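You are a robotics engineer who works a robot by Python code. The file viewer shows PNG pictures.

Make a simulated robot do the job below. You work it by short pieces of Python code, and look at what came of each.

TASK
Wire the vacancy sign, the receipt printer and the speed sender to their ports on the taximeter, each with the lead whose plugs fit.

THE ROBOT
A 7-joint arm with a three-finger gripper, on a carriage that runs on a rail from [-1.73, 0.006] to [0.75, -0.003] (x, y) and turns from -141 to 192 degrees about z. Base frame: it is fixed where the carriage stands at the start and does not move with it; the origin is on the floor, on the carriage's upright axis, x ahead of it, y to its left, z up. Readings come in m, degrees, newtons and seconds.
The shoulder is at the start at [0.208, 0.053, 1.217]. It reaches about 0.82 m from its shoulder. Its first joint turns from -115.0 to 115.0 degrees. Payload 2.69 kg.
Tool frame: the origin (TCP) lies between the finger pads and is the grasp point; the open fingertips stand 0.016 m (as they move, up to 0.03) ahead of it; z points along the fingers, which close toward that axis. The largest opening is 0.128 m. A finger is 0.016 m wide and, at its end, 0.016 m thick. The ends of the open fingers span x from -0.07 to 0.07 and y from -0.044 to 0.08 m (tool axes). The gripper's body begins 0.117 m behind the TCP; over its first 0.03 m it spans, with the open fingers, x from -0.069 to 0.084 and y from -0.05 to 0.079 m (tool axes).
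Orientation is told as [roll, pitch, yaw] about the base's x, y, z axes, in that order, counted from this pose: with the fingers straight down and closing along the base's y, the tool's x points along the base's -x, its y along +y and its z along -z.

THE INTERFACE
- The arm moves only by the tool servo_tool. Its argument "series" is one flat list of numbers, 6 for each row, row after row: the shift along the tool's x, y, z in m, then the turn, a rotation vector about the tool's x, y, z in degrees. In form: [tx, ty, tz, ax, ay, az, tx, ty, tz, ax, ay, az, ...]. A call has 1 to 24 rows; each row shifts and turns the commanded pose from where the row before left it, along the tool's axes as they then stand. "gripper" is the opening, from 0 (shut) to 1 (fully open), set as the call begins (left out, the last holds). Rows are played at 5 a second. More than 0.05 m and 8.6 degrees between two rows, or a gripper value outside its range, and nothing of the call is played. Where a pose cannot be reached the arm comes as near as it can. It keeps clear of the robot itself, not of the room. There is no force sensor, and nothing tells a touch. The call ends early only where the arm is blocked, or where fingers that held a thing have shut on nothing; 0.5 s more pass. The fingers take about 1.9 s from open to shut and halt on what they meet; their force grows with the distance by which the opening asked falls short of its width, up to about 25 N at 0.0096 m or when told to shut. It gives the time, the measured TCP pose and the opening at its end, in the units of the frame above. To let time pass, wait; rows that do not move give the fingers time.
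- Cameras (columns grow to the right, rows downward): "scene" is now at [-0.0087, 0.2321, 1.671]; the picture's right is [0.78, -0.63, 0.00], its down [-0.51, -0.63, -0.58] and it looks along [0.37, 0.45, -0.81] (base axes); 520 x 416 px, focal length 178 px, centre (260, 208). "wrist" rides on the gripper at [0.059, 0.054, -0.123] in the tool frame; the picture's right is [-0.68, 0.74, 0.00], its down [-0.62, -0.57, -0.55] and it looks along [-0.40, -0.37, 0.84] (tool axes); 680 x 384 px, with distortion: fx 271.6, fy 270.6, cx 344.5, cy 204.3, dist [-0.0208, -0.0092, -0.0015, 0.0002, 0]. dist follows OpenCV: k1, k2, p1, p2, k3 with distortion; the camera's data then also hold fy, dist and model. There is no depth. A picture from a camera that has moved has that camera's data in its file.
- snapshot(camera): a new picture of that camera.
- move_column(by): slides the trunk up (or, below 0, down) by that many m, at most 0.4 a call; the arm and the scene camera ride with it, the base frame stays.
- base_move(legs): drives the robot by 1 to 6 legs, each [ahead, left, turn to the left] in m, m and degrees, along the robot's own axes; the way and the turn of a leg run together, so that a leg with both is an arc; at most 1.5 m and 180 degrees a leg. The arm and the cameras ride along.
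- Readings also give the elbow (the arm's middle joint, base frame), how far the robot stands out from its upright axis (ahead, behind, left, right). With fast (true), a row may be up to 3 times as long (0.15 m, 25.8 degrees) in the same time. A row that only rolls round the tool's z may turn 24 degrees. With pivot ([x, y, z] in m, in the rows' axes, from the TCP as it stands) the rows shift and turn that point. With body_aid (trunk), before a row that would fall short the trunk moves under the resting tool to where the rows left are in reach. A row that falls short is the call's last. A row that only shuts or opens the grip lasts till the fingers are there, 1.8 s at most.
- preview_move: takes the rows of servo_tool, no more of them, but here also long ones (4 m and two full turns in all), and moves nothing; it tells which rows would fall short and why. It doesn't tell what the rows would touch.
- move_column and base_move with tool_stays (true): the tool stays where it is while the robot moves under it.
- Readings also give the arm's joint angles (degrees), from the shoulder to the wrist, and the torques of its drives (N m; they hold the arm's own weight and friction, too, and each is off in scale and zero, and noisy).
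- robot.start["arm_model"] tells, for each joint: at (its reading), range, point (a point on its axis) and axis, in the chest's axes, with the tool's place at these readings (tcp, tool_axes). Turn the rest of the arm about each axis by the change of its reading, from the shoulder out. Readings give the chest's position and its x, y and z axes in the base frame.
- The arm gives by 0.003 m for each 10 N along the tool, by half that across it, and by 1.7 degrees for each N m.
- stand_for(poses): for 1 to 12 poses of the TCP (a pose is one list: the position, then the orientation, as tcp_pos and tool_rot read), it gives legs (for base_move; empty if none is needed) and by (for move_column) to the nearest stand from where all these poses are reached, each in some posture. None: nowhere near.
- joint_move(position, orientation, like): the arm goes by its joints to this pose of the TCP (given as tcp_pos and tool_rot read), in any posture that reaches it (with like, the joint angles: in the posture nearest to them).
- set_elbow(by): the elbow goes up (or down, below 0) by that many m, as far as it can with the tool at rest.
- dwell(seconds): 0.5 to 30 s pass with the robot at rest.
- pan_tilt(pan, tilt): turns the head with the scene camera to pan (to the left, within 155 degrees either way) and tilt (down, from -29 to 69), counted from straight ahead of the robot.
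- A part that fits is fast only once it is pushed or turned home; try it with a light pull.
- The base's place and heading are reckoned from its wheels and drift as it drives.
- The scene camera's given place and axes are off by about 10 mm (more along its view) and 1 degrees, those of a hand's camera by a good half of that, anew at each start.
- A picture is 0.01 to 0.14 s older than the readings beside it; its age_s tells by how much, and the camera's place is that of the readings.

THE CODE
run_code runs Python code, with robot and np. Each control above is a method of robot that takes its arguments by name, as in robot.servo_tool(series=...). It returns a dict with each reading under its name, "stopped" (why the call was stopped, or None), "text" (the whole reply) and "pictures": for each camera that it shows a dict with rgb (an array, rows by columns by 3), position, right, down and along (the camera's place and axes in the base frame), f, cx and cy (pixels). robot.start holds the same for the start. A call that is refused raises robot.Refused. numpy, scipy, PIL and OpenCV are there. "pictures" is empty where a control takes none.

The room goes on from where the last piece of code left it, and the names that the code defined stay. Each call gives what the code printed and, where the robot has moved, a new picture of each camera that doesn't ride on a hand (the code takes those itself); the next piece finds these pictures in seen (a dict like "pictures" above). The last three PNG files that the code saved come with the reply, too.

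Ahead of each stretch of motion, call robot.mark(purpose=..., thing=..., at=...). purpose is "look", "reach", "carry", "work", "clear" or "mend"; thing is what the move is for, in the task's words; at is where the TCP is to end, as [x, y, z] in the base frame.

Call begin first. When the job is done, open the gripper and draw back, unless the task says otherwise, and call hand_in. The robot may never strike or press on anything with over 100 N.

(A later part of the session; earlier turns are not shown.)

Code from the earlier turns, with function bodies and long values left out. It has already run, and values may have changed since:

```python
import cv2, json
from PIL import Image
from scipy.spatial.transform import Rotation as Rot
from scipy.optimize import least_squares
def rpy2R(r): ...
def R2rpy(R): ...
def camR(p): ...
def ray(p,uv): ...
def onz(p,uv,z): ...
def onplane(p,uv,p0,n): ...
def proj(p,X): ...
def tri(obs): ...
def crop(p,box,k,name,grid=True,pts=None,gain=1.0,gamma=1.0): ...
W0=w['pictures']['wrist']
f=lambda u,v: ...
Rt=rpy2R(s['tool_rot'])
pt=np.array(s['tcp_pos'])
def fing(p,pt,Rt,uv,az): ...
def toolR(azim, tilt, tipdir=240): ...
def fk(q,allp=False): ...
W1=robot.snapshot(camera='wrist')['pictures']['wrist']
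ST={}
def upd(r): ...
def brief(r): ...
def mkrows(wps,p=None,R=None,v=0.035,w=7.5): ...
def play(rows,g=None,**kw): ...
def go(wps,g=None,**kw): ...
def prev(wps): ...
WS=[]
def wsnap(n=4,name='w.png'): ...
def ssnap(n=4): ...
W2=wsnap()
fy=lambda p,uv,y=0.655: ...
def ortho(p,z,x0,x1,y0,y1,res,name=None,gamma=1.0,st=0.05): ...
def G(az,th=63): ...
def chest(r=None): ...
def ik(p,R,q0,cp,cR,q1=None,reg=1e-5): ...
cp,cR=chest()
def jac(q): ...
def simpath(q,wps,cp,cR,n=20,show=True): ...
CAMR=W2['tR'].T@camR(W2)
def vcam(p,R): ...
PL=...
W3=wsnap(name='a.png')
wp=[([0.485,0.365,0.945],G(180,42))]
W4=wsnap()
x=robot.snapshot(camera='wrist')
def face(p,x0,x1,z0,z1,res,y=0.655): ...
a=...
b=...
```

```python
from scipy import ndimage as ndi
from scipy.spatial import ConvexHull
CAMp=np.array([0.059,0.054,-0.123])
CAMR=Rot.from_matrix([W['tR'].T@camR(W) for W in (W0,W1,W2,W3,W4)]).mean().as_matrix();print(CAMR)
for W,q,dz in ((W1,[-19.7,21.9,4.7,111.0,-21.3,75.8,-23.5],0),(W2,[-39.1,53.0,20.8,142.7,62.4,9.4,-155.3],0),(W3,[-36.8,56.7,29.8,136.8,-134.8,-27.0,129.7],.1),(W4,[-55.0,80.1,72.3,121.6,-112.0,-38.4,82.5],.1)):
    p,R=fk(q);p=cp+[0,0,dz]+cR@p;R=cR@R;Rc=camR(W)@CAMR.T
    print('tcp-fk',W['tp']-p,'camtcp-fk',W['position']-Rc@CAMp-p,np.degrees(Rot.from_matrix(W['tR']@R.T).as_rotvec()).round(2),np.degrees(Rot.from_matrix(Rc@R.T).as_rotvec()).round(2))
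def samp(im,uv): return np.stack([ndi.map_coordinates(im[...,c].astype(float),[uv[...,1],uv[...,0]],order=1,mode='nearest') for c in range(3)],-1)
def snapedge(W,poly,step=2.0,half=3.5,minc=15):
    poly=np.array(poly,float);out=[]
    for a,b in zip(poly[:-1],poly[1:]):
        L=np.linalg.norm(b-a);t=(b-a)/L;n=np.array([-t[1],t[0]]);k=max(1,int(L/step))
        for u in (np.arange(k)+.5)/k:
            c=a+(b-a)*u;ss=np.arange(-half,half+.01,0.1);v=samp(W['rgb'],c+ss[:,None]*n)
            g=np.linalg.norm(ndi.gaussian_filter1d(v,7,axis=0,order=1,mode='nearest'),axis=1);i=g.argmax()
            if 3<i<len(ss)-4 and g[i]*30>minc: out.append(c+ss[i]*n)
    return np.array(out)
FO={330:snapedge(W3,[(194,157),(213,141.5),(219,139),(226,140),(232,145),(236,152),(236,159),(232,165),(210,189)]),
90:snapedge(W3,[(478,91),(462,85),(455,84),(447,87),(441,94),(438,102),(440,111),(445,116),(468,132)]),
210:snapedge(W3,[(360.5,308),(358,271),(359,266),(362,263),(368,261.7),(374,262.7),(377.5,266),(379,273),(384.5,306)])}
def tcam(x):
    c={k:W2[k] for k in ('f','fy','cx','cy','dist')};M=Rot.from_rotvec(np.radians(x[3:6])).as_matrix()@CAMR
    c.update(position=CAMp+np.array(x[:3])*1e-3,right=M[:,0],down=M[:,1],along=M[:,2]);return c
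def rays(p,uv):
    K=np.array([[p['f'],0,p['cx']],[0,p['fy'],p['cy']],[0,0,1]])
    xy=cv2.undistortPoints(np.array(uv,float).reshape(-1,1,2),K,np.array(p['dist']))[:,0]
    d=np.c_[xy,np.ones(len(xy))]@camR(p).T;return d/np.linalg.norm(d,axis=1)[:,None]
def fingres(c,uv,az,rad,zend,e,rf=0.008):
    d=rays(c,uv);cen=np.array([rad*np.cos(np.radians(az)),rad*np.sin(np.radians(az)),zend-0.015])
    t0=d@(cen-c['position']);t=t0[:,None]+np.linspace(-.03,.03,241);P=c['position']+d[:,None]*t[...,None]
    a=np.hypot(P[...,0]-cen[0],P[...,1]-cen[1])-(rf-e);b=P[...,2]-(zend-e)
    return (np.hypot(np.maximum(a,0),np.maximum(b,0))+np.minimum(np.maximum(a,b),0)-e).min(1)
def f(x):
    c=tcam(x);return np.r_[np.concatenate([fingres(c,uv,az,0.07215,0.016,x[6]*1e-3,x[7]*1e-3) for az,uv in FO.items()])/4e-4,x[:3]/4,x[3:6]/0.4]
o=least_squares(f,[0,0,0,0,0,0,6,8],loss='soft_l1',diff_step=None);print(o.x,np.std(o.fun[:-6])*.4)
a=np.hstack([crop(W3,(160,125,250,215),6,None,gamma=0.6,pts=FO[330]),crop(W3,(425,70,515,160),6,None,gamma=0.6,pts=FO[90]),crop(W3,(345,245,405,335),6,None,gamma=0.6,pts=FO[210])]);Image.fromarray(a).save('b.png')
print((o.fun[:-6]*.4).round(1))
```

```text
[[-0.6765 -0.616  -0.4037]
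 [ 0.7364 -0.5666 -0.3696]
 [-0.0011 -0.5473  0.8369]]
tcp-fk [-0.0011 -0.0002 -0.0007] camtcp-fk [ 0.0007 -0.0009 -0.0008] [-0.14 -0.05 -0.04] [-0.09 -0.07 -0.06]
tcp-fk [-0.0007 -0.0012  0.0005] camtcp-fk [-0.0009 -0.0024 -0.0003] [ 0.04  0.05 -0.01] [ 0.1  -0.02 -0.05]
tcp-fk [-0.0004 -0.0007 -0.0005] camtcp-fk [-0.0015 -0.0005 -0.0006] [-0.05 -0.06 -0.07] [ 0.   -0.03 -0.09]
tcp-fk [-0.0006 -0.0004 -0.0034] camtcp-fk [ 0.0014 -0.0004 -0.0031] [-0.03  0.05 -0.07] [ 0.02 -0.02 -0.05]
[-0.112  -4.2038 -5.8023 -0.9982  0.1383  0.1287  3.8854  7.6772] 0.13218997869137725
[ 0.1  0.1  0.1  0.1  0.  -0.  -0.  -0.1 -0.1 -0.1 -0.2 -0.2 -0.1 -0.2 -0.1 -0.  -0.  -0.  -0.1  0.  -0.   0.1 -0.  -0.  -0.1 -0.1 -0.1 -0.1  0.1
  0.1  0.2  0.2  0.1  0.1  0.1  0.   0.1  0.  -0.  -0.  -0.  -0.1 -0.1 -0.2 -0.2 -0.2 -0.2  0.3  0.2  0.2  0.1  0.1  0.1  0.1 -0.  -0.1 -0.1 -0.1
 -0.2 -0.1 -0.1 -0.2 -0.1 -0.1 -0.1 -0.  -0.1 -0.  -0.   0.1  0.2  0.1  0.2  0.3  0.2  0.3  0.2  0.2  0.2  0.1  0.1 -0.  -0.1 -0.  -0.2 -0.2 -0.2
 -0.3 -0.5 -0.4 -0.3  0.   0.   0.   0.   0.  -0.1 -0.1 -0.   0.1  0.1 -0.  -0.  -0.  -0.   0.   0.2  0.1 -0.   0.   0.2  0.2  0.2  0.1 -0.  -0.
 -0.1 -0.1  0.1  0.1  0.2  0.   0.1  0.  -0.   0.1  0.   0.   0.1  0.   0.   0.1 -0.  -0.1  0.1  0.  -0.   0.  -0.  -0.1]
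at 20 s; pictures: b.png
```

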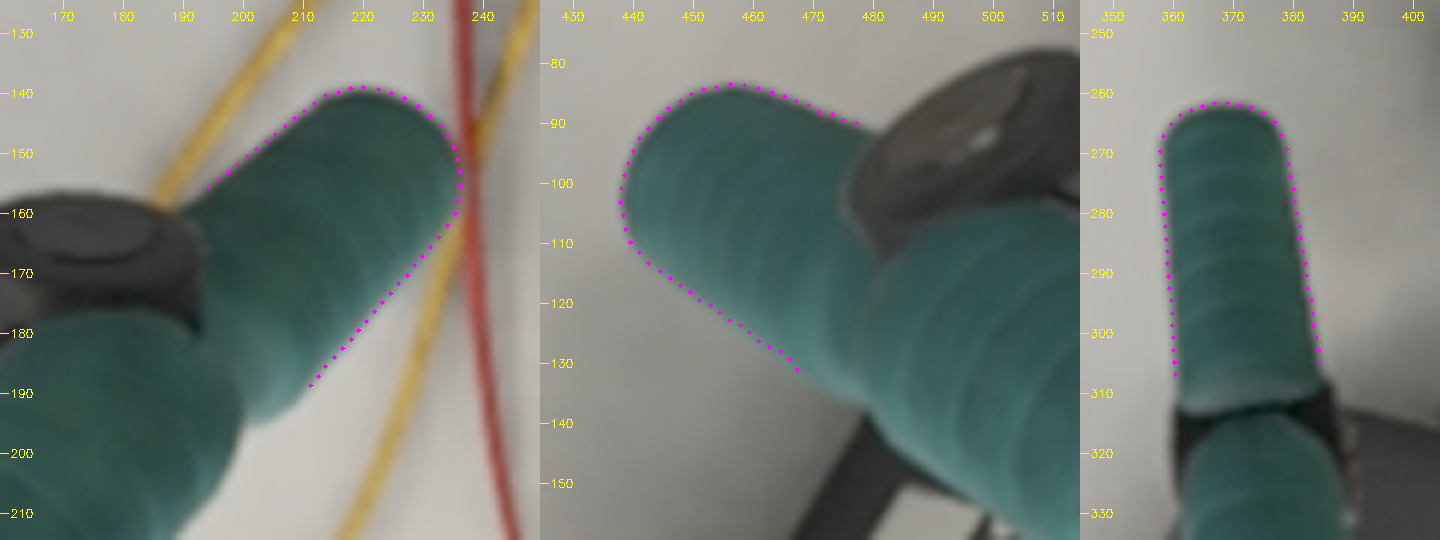

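```python
print(ST['r']['text'])
BASE=dict(xy=np.array([0.5529,-0.0018]),R=cR.copy())
def fkpose(r):
    z=1.2376+(0.136-r['trunk travel left (down, up)'][1])
    p,R=fk(r['joint angles']);return np.r_[BASE['xy'],z]+BASE['R']@p,Rot.from_matrix(BASE['R']@R).as_matrix()
def fuse(W,r):
    p,R=fkpose(r);Rc=camR(W)@CAMR.T
    W['ep']=0.6*p+0.2*W['tp']+0.2*(W['position']-Rc@CAMp);W['eR']=Rot.from_matrix([R,Rc,W['tR']]).mean().as_matrix();W['r']={k:v for k,v in r.items() if k!='pictures'}
for W,q,up in ((W1,[-19.7,21.9,4.7,111.0,-21.3,75.8,-23.5],.136),(W2,[-39.1,53.0,20.8,142.7,62.4,9.4,-155.3],.136),(W3,[-36.8,56.7,29.8,136.8,-134.8,-27.0,129.7],.036)):
    fuse(W,{'joint angles':q,'trunk travel left (down, up)':[0,up]})
fuse(W4,ST['r'])
XC=o.x[:6].copy()
def wc(W,x=None,d=None):
    c=tcam(XC if x is None else x);p,R=W['ep'],W['eR']
    if d is None: d=W.get('d')
    if d is not None: p=p+np.array(d[:3])*1e-3;R=Rot.from_rotvec(np.radians(d[3:])).as_matrix()@R
    M=R@camR(c);c.update(position=p+R@c['position'],right=M[:,0],down=M[:,1],along=M[:,2],rgb=W.get('rgb'));return c
def lin(a): return (np.asarray(a,float)/255)**2.2
def plate(c,P,y=None,show=False):
    # centre of a port's white plate, as a pixel; P = rough centre
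    y=P[1] if y is None else y;res=0.0002;P=np.array(P,float)
    for it in range(2):
        a=face(c,P[0]-.025,P[0]+.025,P[2]-.025,P[2]+.025,res,y).astype(np.float32).mean(2)[:250,:250]
        if it==0:
            t=np.zeros((150,180),np.float32);t[8:142,8:172]=1;t[65:85,75:105]=0
            m=cv2.matchTemplate(a,cv2.GaussianBlur(t,(0,0),3),cv2.TM_CCOEFF_NORMED);_,sc,_,l=cv2.minMaxLoc(m)
            P=np.array([P[0]-.025+(l[0]+89.5)*res,y,P[2]+.025-(l[1]+74.5)*res])
    b=a[125-45:125+46,125-55:125+56];hi=np.percentile(b,70);wt=np.clip((hi-b)/(hi-b.min())-0.2,0,0.55);cy,cx=ndi.center_of_mass(wt)
    H=P+[(cx-55)*res,0,-(cy-45)*res]
    if show: print('plate',P,'hole',H,'score',round(sc,2))
    return proj(c,P),proj(c,H),sc
OBS=[]
PO=dict(tS=[0.557,0.655,0.894],tV=[0.632,0.655,0.894],tP=[0.707,0.655,0.894])
for nm,W,ks in (('W1',W1,['tP']),('W2',W2,['tS','tV','tP']),('W3',W3,['tS','tV','tP'])):
    for k in ks:
        a,b,sc=plate(W,PO[k],show=True);OBS.append((k,W,(a+b)/2))
OBS+=[('tS',W1,(506,72.5)),('sc',W2,(484,238.5)),('sc',W3,(524.3,63.5)),('sc',W4,(486.7,289.5)),('ss',W2,(465,248.5)),('ss',W3,(534,84)),('ss',W4,(494.3,310.3)),('ps',W2,(201.2,217)),('ps',W3,(410,312.5)),('ps',W1,(419.5,227)),('tc',W1,(418.7,173)),('tc',W2,(264,197.5)),('tc',W3,(406,258))]
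def BA(OBS,FS=()):
    names=sorted({k for k,_,_ in OBS});Ws=[]
    for _,W,_ in OBS:
        if not any(W is V for V in Ws): Ws.append(W)
    wi=[[i for i,V in enumerate(Ws) if V is W][0] for _,W,_ in OBS]
    X0=np.array([tri([(wc(W),uv) for k2,W,uv in OBS if k2==k])[0] for k in names]);n=len(Ws);m=len(FS)
    def f(x):
        c=tcam(x);D=x[8:8+6*n].reshape(n,6);X=X0+x[8+6*n:len(x)-2*m].reshape(-1,3)*1e-3;cs=[wc(W,x,d) for W,d in zip(Ws,D)];E=x[len(x)-2*m:].reshape(-1,2)
        e=[np.concatenate([fingres(c,uv[::2],az,0.07215,0.016,x[6]*1e-3,x[7]*1e-3) for az,uv in FO.items()])/8e-4,x[:3]/4,x[3:6]/0.5,(D/[.5,.5,.5,.05,.05,.05]).ravel()]
        for (F,g),ee in zip(FS,E):
            e.append(np.concatenate([fingres(c,uv[::2],az,g/2+0.008+ee[0]*1e-3,0.029+ee[1]*1e-3,x[6]*1e-3,x[7]*1e-3) for az,uv in F.items()])/8e-4);e.append(ee/[0.3,1.0])
        e+=[(proj(cs[i],X[names.index(k)])-uv)/(0.25 if k in PO else 0.6) for (k,_,uv),i in zip(OBS,wi)]
        return np.concatenate(e)
    o=least_squares(f,np.r_[XC,3.9,7.7,np.zeros(6*n+X0.size+2*m)],loss='soft_l1',max_nfev=30)
    sd=np.sqrt(np.diag(np.linalg.inv(o.jac.T@o.jac)))
    print('cam',o.x[:8],sd[:8]);print(o.x[8:8+6*n].reshape(n,6).round(2));X=X0+o.x[8+6*n:len(o.x)-2*m].reshape(-1,3)*1e-3
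    print(dict(zip(names,X)),o.x[len(o.x)-2*m:]);print(o.fun[-2*len(OBS):].round(1))
    for W,d in zip(Ws,o.x[8:8+6*n].reshape(n,6)): W['d']=d
    return o.x[:6],dict(zip(names,X))
XC,FX=BA(OBS)
```

```text
time_s: 20.0
tcp_pos: [0.4849, 0.3662, 0.9457]
tool_rot: [42.0, 0.3, 90.1]
finger_gap: 0.1283
joint angles: [-55.0, 80.1, 72.3, 121.6, -112.0, -38.4, 82.5]
joint torques: [-1.17, 0.49, -12.64, 2.64, -0.14, -0.96, -0.02]
elbow: [0.6865, 0.3813, 1.3879]
joints allow a turn about the tool's z of: [120.0, -200.0]
trunk travel left (down, up): [-0.954, 0.036]
robot x, y, heading: [0.5516, 0.001, 69.6]
stands out: [0.48, 0.978, 2.38, 0.425]
chest position: [0.5519, -0.0011, 1.3359]
chest axes: [[0.3502, 0.9367, -0.0002], [-0.9367, 0.3502, 0.0], [0.0001, 0.0002, 1.0]]
head pan, tilt: [-4.9, 54.1]
plate [0.7095 0.655  0.8939] hole [0.7097 0.655  0.893 ] score 0.83
plate [0.5579 0.655  0.8935] hole [0.5576 0.655  0.8933] score 0.95
plate [0.6323 0.655  0.8939] hole [0.6322 0.655  0.8937] score 0.78
plate [0.7069 0.655  0.8943] hole [0.7069 0.655  0.8941] score 0.87
plate [0.5569 0.655  0.8949] hole [0.5567 0.655  0.8942] score 0.92
plate [0.6309 0.655  0.8955] hole [0.6307 0.655  0.8949] score 0.77
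plate [0.7049 0.655  0.8961] hole [0.705  0.655  0.8956] score 0.85
cam [  0.0679  -3.067   -2.566   -0.6109  -0.0327   0.272  -11.469    7.6416] [4.8300e-01 4.8528e-01 5.8808e-01 1.5844e-01 1.3759e-01 1.3783e-01 2.1096e+09 4.2823e+01]
[[-0.12  0.21 -0.1   0.01  0.01 -0.  ]
 [-0.01 -0.12  0.16  0.01  0.   -0.01]
 [-0.03 -0.04  0.09  0.    0.    0.01]
 [ 0.16 -0.04 -0.16 -0.01 -0.   -0.01]]
{'ps': array([0.8525, 0.7317, 0.8523]), 'sc': array([0.4106, 0.662 , 0.8506]), 'ss': array([0.4254, 0.6937, 0.8528]), 'tP': array([0.7083, 0.6566, 0.8941]), 'tS': array([0.5586, 0.6567, 0.8947]), 'tV': array([0.6333, 0.6568, 0.8942]), 'tc': array([0.7513, 0.6596, 0.8505])} []
[ 0.3 -1.1  0.6 -0.   0.1 -0.  -0.5 -0.  -0.1 -0.2  0.   0.1 -0.   0.3  0.   0.8 -0.2 -0.   0.2 -0.8 -0.4  0.6  0.   0.8 -0.2  0.1 -0.3 -0.2 -1.
  0.   0.8 -0.7 -0.2 -0.3  0.2 -0.   0.6 -0.2 -0.2  1.1]
at 20 s; pictures: none, as the robot has not moved
```

```python
def BA(OBS,FS=(),verbose=True):
    names=sorted({k for k,_,_ in OBS});Ws=[]
    for _,W,_ in OBS:
        if not any(W is V for V in Ws): Ws.append(W)
    wi=[[i for i,V in enumerate(Ws) if V is W][0] for _,W,_ in OBS]
    X0=np.array([tri([(wc(W),uv) for k2,W,uv in OBS if k2==k])[0] for k in names]);n=len(Ws);m=len(FS)
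    def f(x):
        c=tcam(x);D=x[8:8+6*n].reshape(n,6);X=X0+x[8+6*n:len(x)-2*m].reshape(-1,3)*1e-3;cs=[wc(W,x,d) for W,d in zip(Ws,D)];E=x[len(x)-2*m:].reshape(-1,2)
        e=[np.concatenate([fingres(c,uv[::2],az,0.07215+x[7]*1e-3,0.016+x[6]*1e-3,0.0039,0.0077) for az,uv in FO.items()])/8e-4,x[:3]/4,x[3:6]/0.5,x[6:8]/[0.7,0.3],(D/[.5,.5,.5,.05,.05,.05]).ravel()]
        for (F,g),ee in zip(FS,E):
            e.append(np.concatenate([fingres(c,uv[::2],az,g/2+0.008+ee[0]*1e-3,0.029+ee[1]*1e-3,0.0039,0.0077) for az,uv in F.items()])/8e-4);e.append(ee/[0.3,1.0])
        e+=[(proj(cs[i],X[names.index(k)])-uv)/(0.25 if k in PO else 0.6) for (k,_,uv),i in zip(OBS,wi)]
        return np.concatenate(e)
    o=least_squares(f,np.r_[XC,0,0,np.zeros(6*n+X0.size+2*m)],loss='soft_l1',max_nfev=30)
    sd=np.sqrt(np.diag(np.linalg.inv(o.jac.T@o.jac)))
    print('cam',o.x[:8],sd[:8]);X=X0+o.x[8+6*n:len(o.x)-2*m].reshape(-1,3)*1e-3
    if verbose: print(o.x[8:8+6*n].reshape(n,6).round(2));print(o.fun[-2*len(OBS):].round(1))
    print(dict(zip(names,X)),o.x[len(o.x)-2*m:])
    for W,d in zip(Ws,o.x[8:8+6*n].reshape(n,6)): W['d']=d
    return o.x[:6],dict(zip(names,X))
XC,FX=BA(OBS)
ZT=0.8505
# plug frame: origin at the body's front face centre, x to the tip
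SPH=np.array([[np.cos(a)*np.cos(b),np.sin(a)*np.cos(b),np.sin(b)] for a in np.arange(0,6.28,np.pi/6) for b in np.linspace(-np.pi/2,np.pi/2,7)])
def rbox(x0,x1,w,h,e=0.0):
    C=np.array([[x,y,z] for x in (x0+e,x1-e) for y in (-w/2+e,w/2-e) for z in (-h/2+e,h/2-e)])
    return (C[:,None]+e*SPH).reshape(-1,3) if e else C
def cyl(x0,x1,d0,d1=None):
    a=np.arange(0,6.28,np.pi/16);d1=d1 or d0
    return np.vstack([np.c_[np.full(len(a),x),d/2*np.cos(a),d/2*np.sin(a)] for x,d in ((x0,d0),(x1,d1))])
def PR(az,pitch=0,roll=0): return Rot.from_euler('ZYX',[az,-pitch,roll],degrees=True).as_matrix()
def hull(c,P): uv=proj(c,P);return uv,ConvexHull(uv)
def hres(c,P,pts):
    uv,h=hull(c,P);return (pts@h.equations[:,:2].T+h.equations[:,2]).max(1)
def over(c,parts,k=10,pad=15,name=None,gamma=0.8,pts=None,box=None,lines=()):
    if box is None:
        uv=proj(c,np.vstack(parts));box=(max(0,int(uv[:,0].min()-pad)),max(0,int(uv[:,1].min()-pad)),min(680,int(uv[:,0].max()+pad)),min(384,int(uv[:,1].max()+pad)))
    a=crop(c,box,k,None,gamma=gamma,pts=pts)
    for P in parts:
        uv,h=hull(c,P);q=((uv[h.vertices]-box[:2]+.5)*k*16).astype(np.int32);cv2.polylines(a,[q],True,(0,255,255),1,cv2.LINE_AA,4)
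    for P in lines:
        q=((proj(c,P)-box[:2]+.5)*k*16).astype(np.int32);cv2.polylines(a,[q],False,(255,0,255),1,cv2.LINE_AA,4)
    if name: Image.fromarray(a).save(name)
    return a
def side(ims,name):
    H=max(a.shape[0] for a in ims);Image.fromarray(np.hstack([np.pad(a,((0,H-a.shape[0]),(0,4),(0,0))) for a in ims])).save(name)
def fitbody(obs,p0,az0,dims0,e=0.0015):
    def mk(x):
        return rbox(-x[3]*1e-3,0,x[4]*1e-3,x[5]*1e-3,e)@PR(x[2]).T+[p0[0]+x[0]*1e-3,p0[1]+x[1]*1e-3,ZT+x[5]*5e-4]
    o=least_squares(lambda x:np.concatenate([hres(c,mk(x),pts) for c,pts in obs]),[0,0,az0,*dims0],loss='soft_l1',f_scale=0.4);x=o.x
    print('front',p0[0]+x[0]*1e-3,p0[1]+x[1]*1e-3,'az',x[2],'dims',x[3:],'rms',o.fun.std());return np.array([p0[0]+x[0]*1e-3,p0[1]+x[1]*1e-3,ZT+x[5]*5e-4]),x[2],x[3:]*1e-3
c4=wc(W4);ims=[];EP={};FIT={}
for k,poly,d,tip in (('g2',[(401.5,167.5),(398,164),(409,145),(418.5,142.5),(424.5,149.5),(414.5,167.5),(409.5,169.2)],(26,10,18),(.012,.0045,.012)),('g1',[(423,189.5),(420,186.5),(429.5,168.7),(440,167),(445.5,173),(436.5,190.5),(431,192)],(26,10,18),(.012,.0045,.012)),
   ('y2',[(364,88),(362.7,85),(372,76),(387,64),(389,65.5),(394.5,76),(381,90.5),(370.5,96.3)],(28,15,18),(.012,.008,.012)),('y1',[(386.5,121),(385.5,118),(398.5,104),(409,98.5),(416,109),(403,124.7),(394,128)],(28,15,18),(.012,.008,.012))):
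    EP[k]=snapedge(W4,poly,1.5,2.0,5);p,az,dm=fitbody([(c4,EP[k])],np.array(PL[k])-[.013,0,0],182,d);FIT[k]=(p,az,dm)
    ims.append(over(c4,[P@PR(az).T+p for P in (rbox(-dm[0],0,dm[1],dm[2],.0015),rbox(0,*tip),cyl(-dm[0],-dm[0]-.011,.008,.005))],k=11,pad=8))
side(ims[:2],'a.png');side(ims[2:],'b.png')
```

```text
cam [-0.1487 -2.7505 -5.0378 -0.4693  0.0753  0.2536  0.0206  0.0366] [0.4986 0.5853 0.9224 0.1675 0.133  0.1209 0.6665 0.2816]
[[ 0.02  0.12 -0.15  0.    0.   -0.01]
 [ 0.01 -0.16  0.06  0.    0.   -0.  ]
 [-0.05  0.05  0.14  0.01 -0.    0.01]
 [ 0.02 -0.02 -0.05 -0.   -0.   -0.  ]]
[ 0.3 -1.1  0.5 -0.   0.  -0.  -0.5 -0.1  0.  -0.3  0.   0.   0.   0.3 -0.1  0.9 -0.2 -0.1  0.2 -0.5 -0.1  0.4  0.   0.6 -0.3  0.3 -0.  -0.4 -0.7
 -0.   0.7 -0.5 -0.2 -0.3  0.2  0.   0.7 -0.2 -0.2  1.1]
{'ps': array([0.8521, 0.7294, 0.8564]), 'sc': array([0.4121, 0.6604, 0.8531]), 'ss': array([0.4268, 0.692 , 0.8553]), 'tP': array([0.7086, 0.6551, 0.8973]), 'tS': array([0.5594, 0.6552, 0.8975]), 'tV': array([0.6339, 0.6551, 0.8974]), 'tc': array([0.7515, 0.6578, 0.8542])} []
front 0.3560261575691228 0.43895937053221046 az 182.84229813482634 dims [27.69   11.5056 17.2222] rms 0.21705639459482035
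front 0.35453111792305536 0.47871196067570715 az 183.23728805039926 dims [27.2212 11.2657 17.5739] rms 0.10430747420880858
front 0.324183485815443 0.36372292299372727 az 172.07317894045002 dims [29.8198 13.586  14.6485] rms 0.3239836981173771
front 0.3323117224076703 0.40190973763286075 az 174.5255949014132 dims [26.5453 13.0288 18.1237] rms 0.20036685392882952
at 20 s; pictures: a.png, b.png
```

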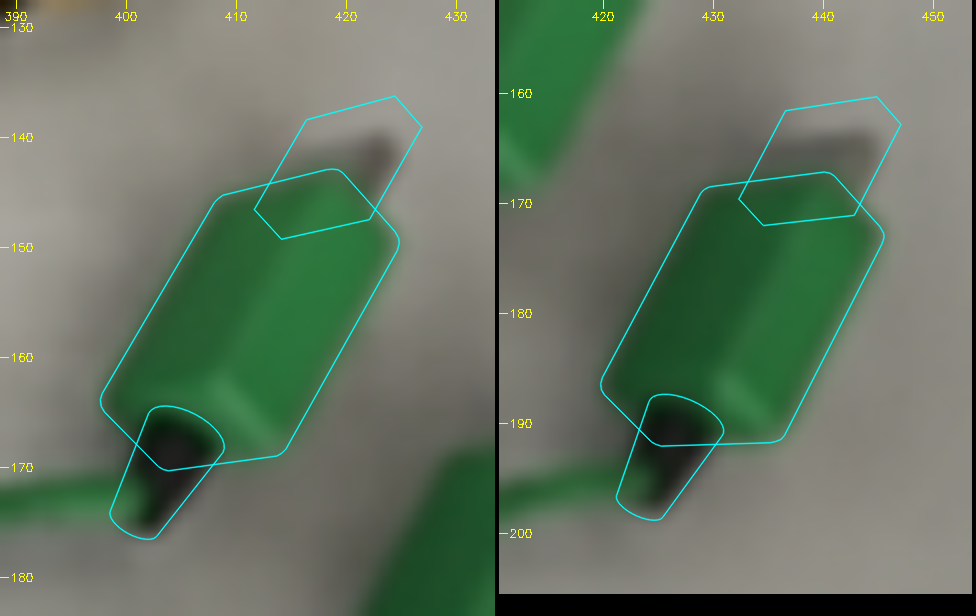

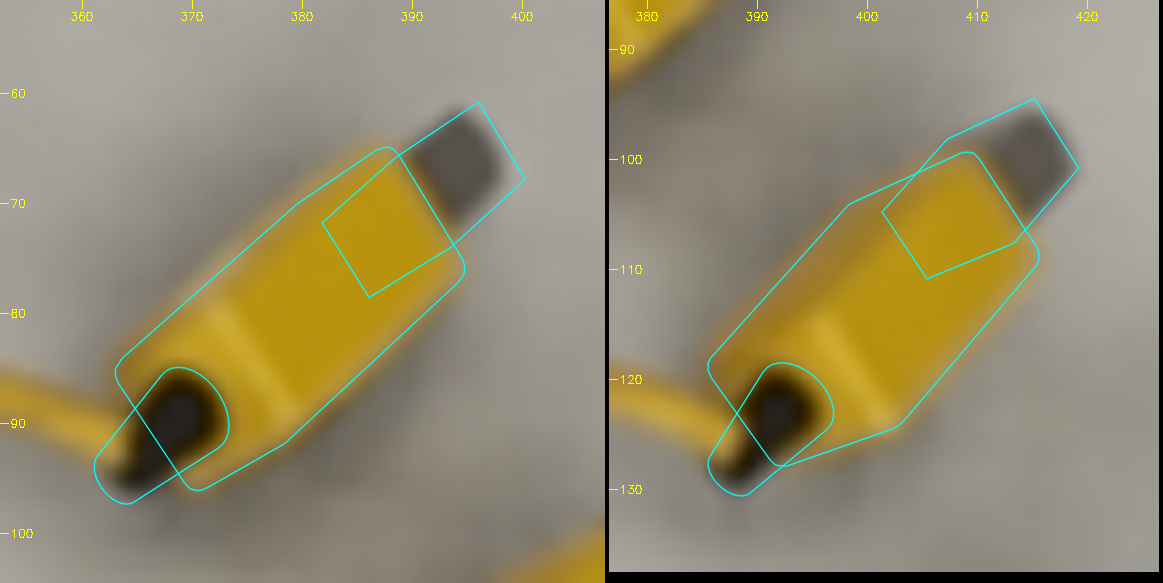

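```python
ZT=0.8535;ZE=0.029
def tcpE(E,R,gap): return np.array(E)-R@np.array([0,-(gap/2+0.008)/2,ZE])
def wsnap(n=5,name='w.png'):
    ps=[robot.snapshot(camera='wrist')['pictures']['wrist'] for i in range(n)]
    p=dict(ps[-1]);p['rgb']=np.mean([q['rgb'] for q in ps[1:]],0).round().astype(np.uint8);p['tp']=ST['p'].copy();p['tR']=ST['R'].copy()
    fuse(p,ST['r']);p['cmd']=(CMD['p'].copy(),CMD['R'].copy());WS.append(p)
    print('WS',len(WS)-1,'est-cmd mm',((p['ep']-CMD['p'])*1e3).round(1),'fk-cmd',((fkpose(ST['r'])[0]-CMD['p'])*1e3).round(1),'deg',np.degrees(Rot.from_matrix(p['eR']@CMD['R'].T).as_rotvec()).round(2))
    if name: crop(p,(0,0,680,384),1.5,name,gamma=0.85)
    return p
CMD=dict(p=W4['ep'].copy(),R=W4['eR'].copy())
def go(wps,g=None,hold=0,**kw):
    rows=mkrows(wps,CMD['p'],CMD['R'])
    if hold: rows=np.vstack([rows,np.zeros((hold,6))])
    r=play(rows,g,**kw)
    if r['stopped']: CMD['p'],CMD['R']=fkpose(r)
    else:
        for wp in wps:
            CMD['p']=np.array(wp[0],float)
            if wp[1] is not None: CMD['R']=wp[1]
    return r
Rg=G(183);E=np.array([0.372,0.484,ZT+0.04]);wp=[(tcpE(E,Rg,0.035),Rg,0.018)]
prev(wp)
robot.mark(purpose='reach',thing='first plug of the printer lead',at=[float(x) for x in wp[0][0]])
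r=go(wp,g=0.27)
W5=wsnap();crop(W5,(250,90,450,260),6,'a.png',gamma=0.7);
```

```text
9 every row is in reach
t 22.2 p [0.3908, 0.4848, 0.9156] rot [63.0, 0.3, 93.1] gap 0.0346 q [-44.1, 46.9, 95.5, 81.9, -96.5, -75.7, 114.1] tq [-0.54, 0.64, -14.42, 0.77, 0.14, -1.21, 0.02] chest [0.5516, -0.0027, 1.3361] STOP None
WS 3 est-cmd mm [-0.5 -0.2 -1.7] fk-cmd [-0.4  0.3 -1.2] deg [-0.28 -0.04  0.13]
at 22 s; pictures: scene, w.png, a.png
```

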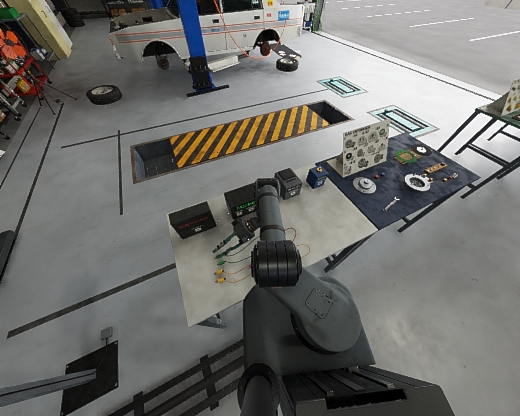

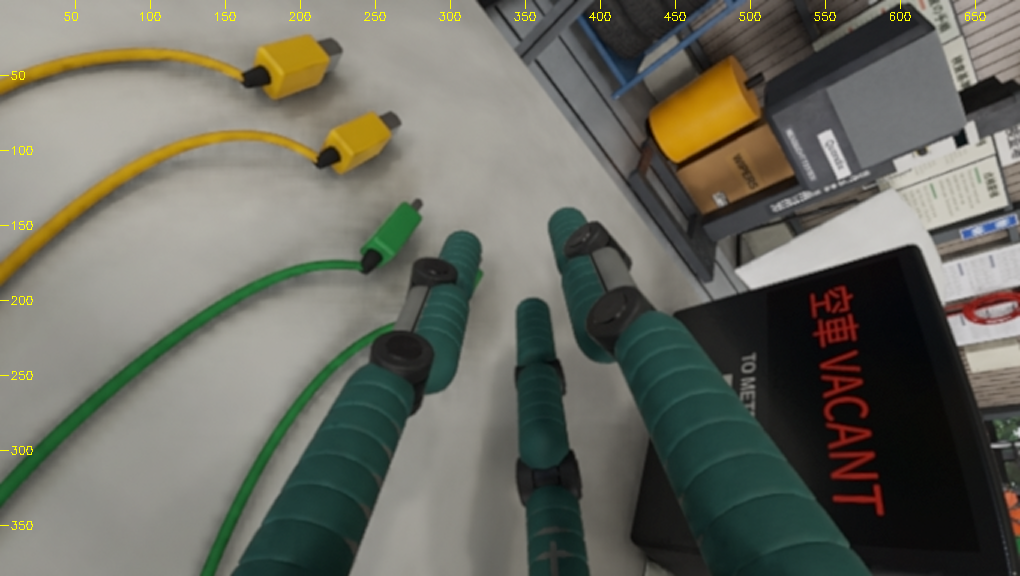

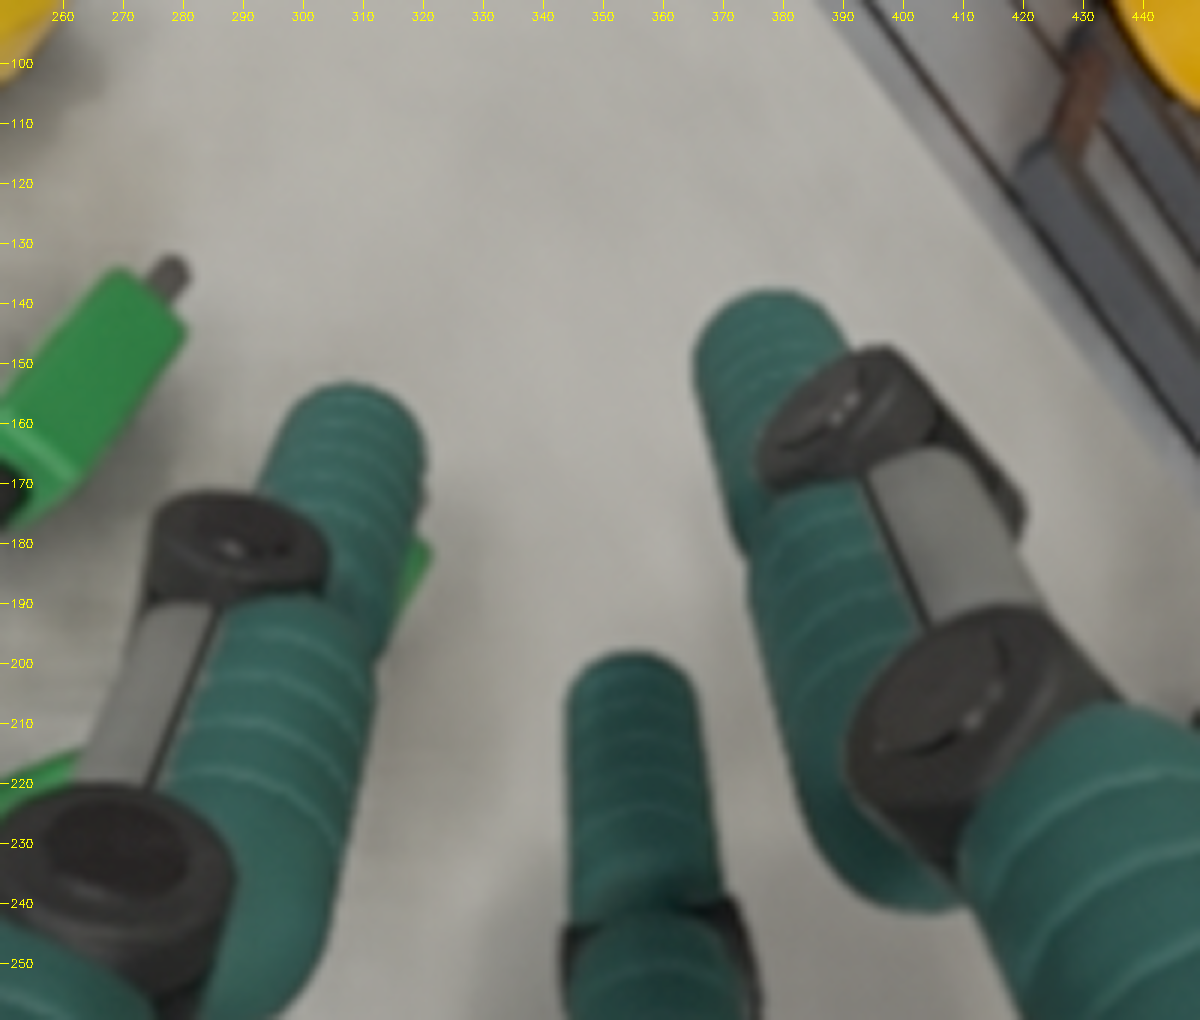

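```python
F5={330:snapedge(W5,[(293,169),(299,157),(303,154),(308,153),(314,155),(319,160),(320.7,166),(320,170)]),90:snapedge(W5,[(372,177),(365.5,154),(365.3,147),(369,141),(375,138),(382,138),(387,141),(390.5,146)]),210:snapedge(W5,[(344.5,240),(343.7,207),(345,202),(349,199),(355,197.7),(361,199),(365,203),(366.3,209),(369.7,236)])}
F5[330]=np.vstack([F5[330],snapedge(W5,[(315.3,193),(313.5,198)])])
FS=[(F5,0.0346)]
XC,FX=BA(OBS,FS,False)
def chroma(v,col):
    R_,G_,B_=v[...,0],v[...,1],v[...,2]
    return {'g':G_-B_,'y':(R_+G_)/2-B_,'r':R_-G_}[col]
DIM=dict(g=[.026,.0105,.018],y=[.026,.014,.0176],r=[.026,.0115,.0115])   # length, thin, wide
TIP=dict(g=[.009,.0045,.012],y=[.010,.008,.0116],r=[.010,.0055,.0055])
def body(col,dm=None):
    dm=DIM[col] if dm is None else dm
    return np.vstack([cyl(-dm[0]+.0007,-.0007,dm[1]),cyl(-dm[0],0,dm[1]-.0014)]) if col=='r' else rbox(-dm[0],0,dm[1],dm[2],.0015)
def parts(col,p,R):
    t=TIP[col];L=DIM[col][0]
    return [P@R.T+p for P in (body(col),cyl(0,t[0],t[1]) if col=='r' else rbox(0,*t),cyl(-L,-L-.010,.008,.005))]
def fingers(W,gap=None):
    gap=W['r'].get('finger_gap',.1283) if gap is None else gap;rad=gap/2+.008;ze=0.016 if gap>.12 else ZE;out=[]
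    for az in (90,210,330):
        e=np.array([np.cos(np.radians(az)),np.sin(np.radians(az)),0])
        for z0,z1,d,dr in ((ze-.03,ze,.0154,0),(ze-.08,ze-.03,.024,.002)):
            P=np.vstack([cyl(z0,z1-.0039,d),cyl(z0,z1-.0012,d-.0023),cyl(z0,z1,d-.0078)])[:,[1,2,0]]+e*(rad+dr);out.append(P@W['eR'].T+W['ep'])
    return out
def bodyedges(W,col,p,R,half=4.0):
    c=wc(W);ps=parts(col,p,R);uv,h=hull(c,ps[0]);V=uv[h.vertices];V=np.vstack([V,V[:1]]);sl=np.r_[0,np.cumsum(np.linalg.norm(np.diff(V,axis=0),axis=1))]
    at=lambda s:np.c_[np.interp(s%sl[-1],sl,V[:,0]),np.interp(s%sl[-1],sl,V[:,1])]
    S=np.arange(0,sl[-1],1.2);C=at(S);T_=at(S+.7)-at(S-.7);T_/=np.linalg.norm(T_,axis=1)[:,None];N=np.c_[T_[:,1],-T_[:,0]]
    ok=hres(c,ps[2],C)>2.5;fs=fingers(W)
    for i in (0,1,4,5): ok&=hres(c,fs[i],C)>2.0
    out=[];ss=np.arange(-half-2,half+2.01,0.1)
    for c0,n in zip(C[ok],N[ok]):
        v=chroma(samp(W['rgb'],c0+ss[:,None]*n),col);d=v[:-40]-v[40:];i=d.argmax()
        if d[i]<14 or i in (0,len(d)-1) or v[i+40]>0.5*v[i]: continue
        seg=v[i:i+41];mid=(seg[0]+seg[-1])/2;j=np.argmax(seg<mid);out.append(c0+ss[i+j]*n-0.05*n)
    return np.array(out)
PS={k:[FIT[k][0]+[.003,0,.003],FIT[k][1]] for k in FIT}
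PS['y2'][0]=np.array([.331,.363,.8623]);PS['y2'][1]=174
views=dict(g1=[W4],g2=[W2,W4,W5],y1=[W4,W5],y2=[W4,W5]);ks=list(views)
for it in range(4):
    ED={k:[bodyedges(W,k[0],PS[k][0],PR(PS[k][1]),5 if it<2 else 2.5) for W in views[k]] for k in ks};CS={k:[wc(W) for W in views[k]] for k in ks}
    def f(x):
        e=[]
        for i,k in enumerate(ks):
            dm=(x[1:4] if k[0]=='g' else x[4:7])*1e-3;q=x[7+3*i:10+3*i];P=body(k[0],dm)@PR(q[2]).T+[q[0]*1e-3,q[1]*1e-3,x[0]*1e-3+dm[2]/2]
            e+=[hres(c,P,pts) for c,pts in zip(CS[k],ED[k])]
        return np.concatenate(e)
    o=least_squares(f,np.r_[ZT*1e3,np.array(DIM['g'])*1e3,np.array(DIM['y'])*1e3,np.ravel([[*PS[k][0][:2]*1e3,PS[k][1]] for k in ks])],loss='soft_l1',f_scale=.4,max_nfev=20);x=o.x
    ZT=x[0]*1e-3;DIM['g']=x[1:4]*1e-3;DIM['y']=x[4:7]*1e-3
    for i,k in enumerate(ks): q=x[7+3*i:10+3*i];PS[k]=[np.array([q[0]*1e-3,q[1]*1e-3,ZT+DIM[k[0]][2]/2]),q[2]]
print(ZT,DIM,PS,o.fun.std())
side([over(wc(W5),parts(k[0],PS[k][0],PR(PS[k][1])),k=7,pad=6,pts=ED[k][-1]) for k in ('g2','y1','y2')],'a.png')
side([over(wc(W),parts(k[0],PS[k][0],PR(PS[k][1])),k=7,pad=6) for k,W in (('g2',W2),('g2',W4),('y1',W4),('y2',W4))],'b.png')
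over(wc(W5),fingers(W5)+parts('g',PS['g1'][0],PR(PS['g1'][1])),k=5,name='c.png');
```

```text
cam [-0.1212 -2.8101 -5.2584 -0.4667  0.0748  0.2342 -0.1715  0.0279] [0.4611 0.5513 0.8586 0.1629 0.1306 0.1093 0.6228 0.268 ]
{'ps': array([0.852 , 0.7294, 0.8567]), 'sc': array([0.4122, 0.6602, 0.8534]), 'ss': array([0.4269, 0.6917, 0.8557]), 'tP': array([0.7086, 0.655 , 0.8977]), 'tS': array([0.5594, 0.6551, 0.8978]), 'tV': array([0.6339, 0.655 , 0.8977]), 'tc': array([0.7515, 0.6577, 0.8545])} [-0.0313  0.5156]
0.8511788939908936 {'g': array([0.0269, 0.0112, 0.0174]), 'y': array([0.0271, 0.0134, 0.0176]), 'r': [0.026, 0.0115, 0.0115]} {'g2': [array([0.3569, 0.4387, 0.8599]), np.float64(183.4034629462718)], 'g1': [array([0.3551, 0.4786, 0.8599]), np.float64(183.20887820809676)], 'y2': [array([0.3276, 0.3629, 0.86  ]), np.float64(172.4919315945522)], 'y1': [array([0.3324, 0.4025, 0.86  ]), np.float64(172.44877507699553)]} 0.2860855436286293
at 22 s; pictures: a.png, b.png, c.png
```

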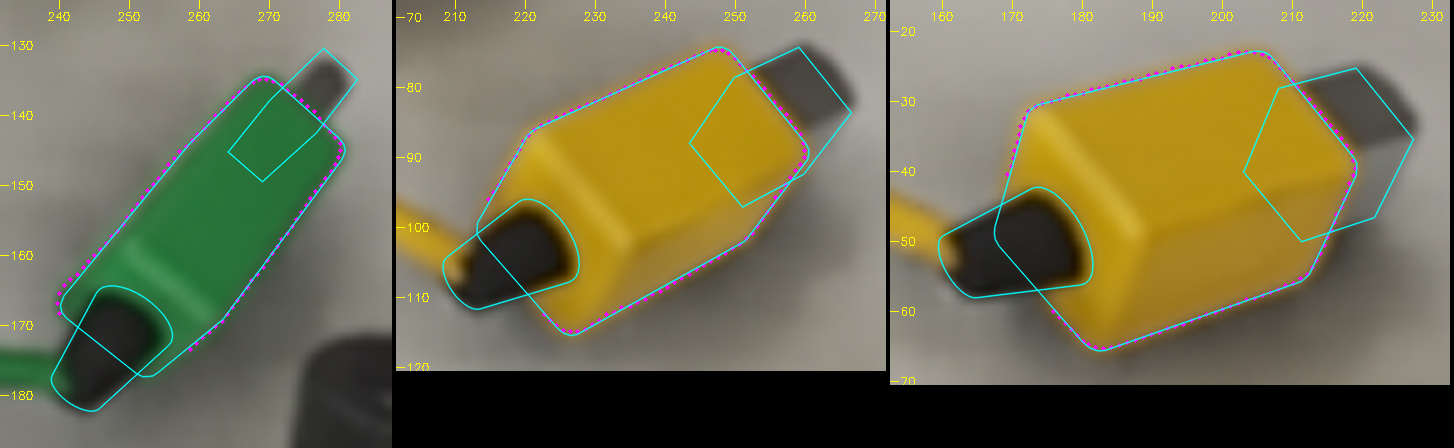

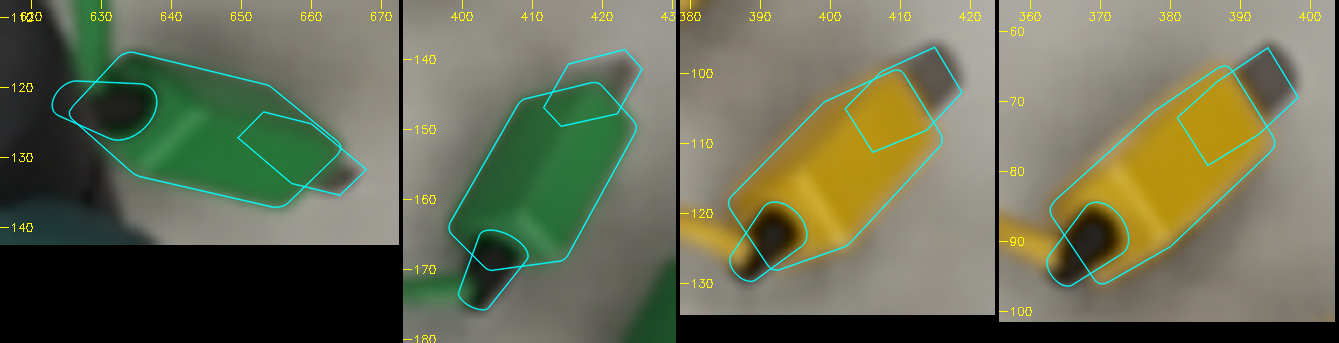

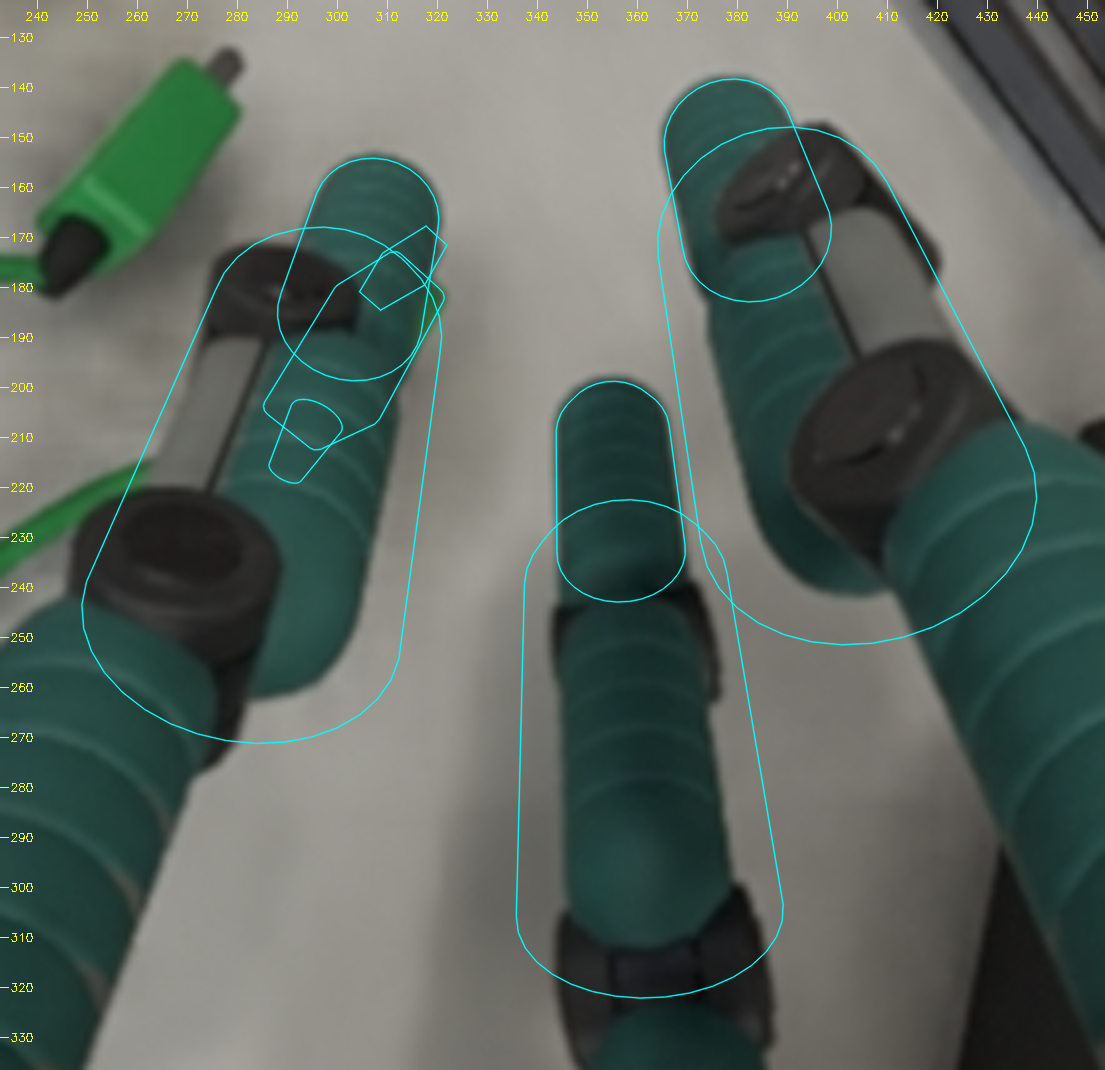

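```python
ZE=0.0293
def centreobs(W,k):
    p,R=PS[k][0],PR(PS[k][1]);c=wc(W);pts=bodyedges(W,k[0],p,R,2.5);P=parts(k[0],p,R)[0]
    o=least_squares(lambda d:hres(c,P,pts-d),[0,0],loss='soft_l1',f_scale=.4);return proj(c,P.mean(0))+o.x
for k in ('g2','y1','y2'):
    PO[k]=None
    for W in views[k]: OBS.append((k,W,centreobs(W,k)))
crop(W5,(400,335,450,384),10,'a.png')
OBS.append(('sc',W5,(420.3,360.5)))
XC,FX=BA(OBS,FS)
```

```text
cam [-0.1314 -2.7208 -5.1317 -0.418   0.0769  0.2231 -0.1442  0.0141] [0.4283 0.5389 0.738  0.1562 0.1199 0.0962 0.5839 0.2625]
[[ 0.03  0.08 -0.18 -0.    0.   -0.01]
 [ 0.05 -0.26  0.06  0.    0.   -0.  ]
 [ 0.03  0.07  0.09  0.01 -0.01  0.01]
 [-0.03  0.11  0.21 -0.    0.01 -0.01]
 [-0.08 -0.03 -0.17  0.01 -0.    0.01]]
[ 0.3 -1.1  0.5 -0.   0.  -0.  -0.5 -0.1  0.1 -0.3  0.   0.   0.   0.3 -0.2  0.9 -0.2  0.  -0.3 -0.1 -0.3  1.6  0.1  0.7 -0.1  0.2 -0.3 -0.2 -0.7
 -0.   0.8 -0.5 -0.2 -0.3  0.2  0.   0.7 -0.2 -0.2  1.1  0.  -0.1  0.   0.1  0.1 -0.   0.3 -0.2 -0.2  0.2  0.1 -0.1 -0.   0.   0.3 -0.8]
{'g2': array([0.3706, 0.4395, 0.8601]), 'ps': array([0.8518, 0.7288, 0.8574]), 'sc': array([0.414 , 0.6583, 0.8552]), 'ss': array([0.4274, 0.691 , 0.8562]), 'tP': array([0.7086, 0.6545, 0.8981]), 'tS': array([0.5596, 0.6546, 0.8981]), 'tV': array([0.634 , 0.6545, 0.8981]), 'tc': array([0.7515, 0.6573, 0.8551]), 'y1': array([0.346 , 0.4008, 0.8599]), 'y2': array([0.3413, 0.3612, 0.8601])} [-0.0357  0.5321]
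at 22 s; pictures: a.png
```

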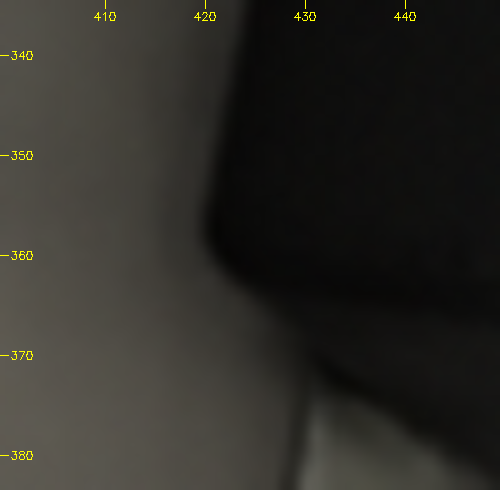

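```python
ZT=0.8515;DIM['g']=np.array([.0267,.011,.0176]);DIM['y']=np.array([.027,.0134,.0176]);TIP['g']=[.008,.0048,.012]
def bias(W=None):
    W=W or WS[-1];return W['cmd'][0]-W['ep']
def rollpath(col,p,az,sgn,gap,th=63,s0=0.0115,back=0.0095,phis=(15,30,45)):
    # sgn=+1: tip the plug to its left, -1: to its right
    P=PR(az);a=P[:,0];l=P[:,1]*sgn;w=DIM[col][1];R=G(az,th);hs=(gap/2+.008)*0.866;D=w+.008
    piv=np.r_[p[:2],ZT]-a*back+l*w/2
    xz=[(-D-.003,s0-.002),(-D,s0)]
    for f in np.radians(phis): s_=s0+.008*f;xz.append((-D*np.cos(f)+s_*np.sin(f),D*np.sin(f)+s_*np.cos(f)))
    xz.append((xz[-1][0]+.004,xz[-1][1]))
    return [(tcpE(piv+l*(x+hs)+[0,0,z-.0018],R,gap)+bias(),R,0.012 if i==0 else 0.0045) for i,(x,z) in enumerate(xz)]
wp=rollpath('g',*PS['g1'],-1,0.0346)
wp.insert(1,wp[0])
for x in wp: print(x[0])
robot.mark(purpose='work',thing='roll the first printer plug flat',at=[float(x) for x in wp[-1][0]])
r=go(wp)
W6=wsnap();crop(W6,(200,90,420,260),5,'a.png',gamma=0.7);
```

```text
[0.3851 0.4858 0.8855]
[0.3851 0.4858 0.8855]
[0.385  0.4888 0.8875]
[0.3847 0.493  0.8941]
[0.3844 0.4992 0.8991]
[0.384  0.5069 0.902 ]
[0.3837 0.5109 0.902 ]
t 24.8 p [0.3836, 0.5086, 0.8999] rot [63.0, -0.2, 93.3] gap 0.0346 q [-40.9, 39.9, 99.5, 73.2, -93.9, -77.9, 119.2] tq [0.01, 0.21, -14.36, -0.02, 0.31, -1.33, 0.03] chest [0.5518, -0.0023, 1.3361] STOP None
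WS 4 est-cmd mm [ 0.3 -1.1 -1.2] fk-cmd [ 0.5 -1.1 -0.5] deg [ 0.21 -0.05  0.08]
at 25 s; pictures: scene, w.png, a.png
```

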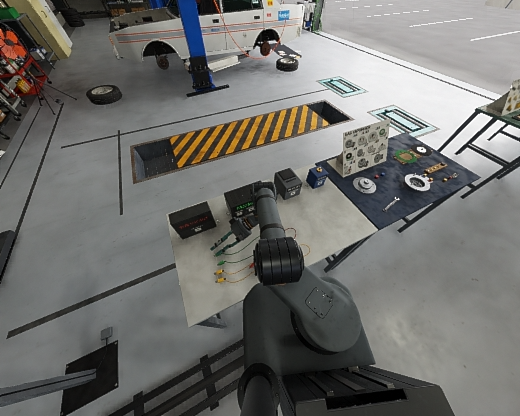

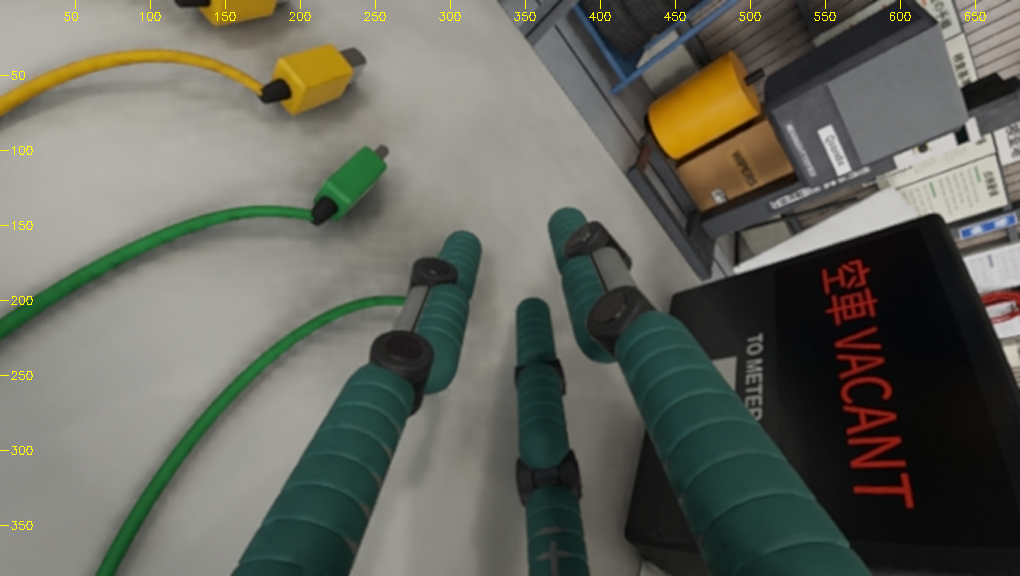

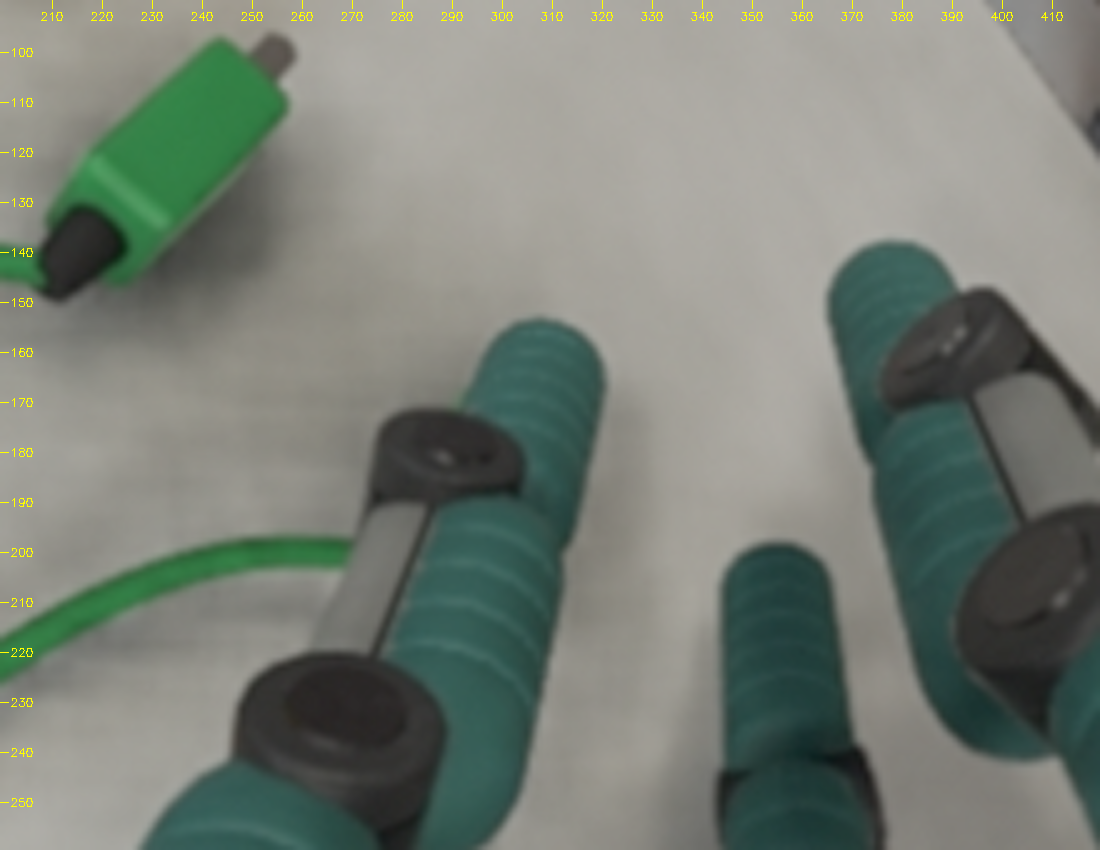

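```python
pf=PS['g1'][0]-PR(PS['g1'][1])[:,1]*0.0143;pf[2]=ZT+0.0055;az=PS['g1'][1]
E=pf-PR(az)[:,0]*0.014;E[2]=ZT+0.024;E[1]-=0.002
tp=tcpE(E,G(az),0.0346)+bias()
robot.mark(purpose='reach',thing='first plug of the printer lead',at=[float(x) for x in tp])
r=go([(tp,G(az),0.01)])
W7=wsnap();side([crop(W7,(260,130,400,260),5,None,gamma=0.7),over(wc(W7),parts('g',pf,PR(az,0,90)),k=5,box=(260,130,400,260))],'a.png')
```

```text
t 25.7 p [0.3878, 0.4944, 0.8985] rot [63.1, -0.3, 93.1] gap 0.0346 q [-41.5, 42.3, 99.3, 76.8, -94.7, -76.2, 115.0] tq [-0.42, -0.58, -14.8, 0.19, 0.07, -1.37, 0.09] chest [0.5517, -0.0025, 1.3361] STOP None
WS 5 est-cmd mm [-0.2  0.  -2.7] fk-cmd [-0.4 -0.1 -2.3] deg [ 0.28 -0.02 -0.04]
at 26 s; pictures: scene, w.png, a.png
```

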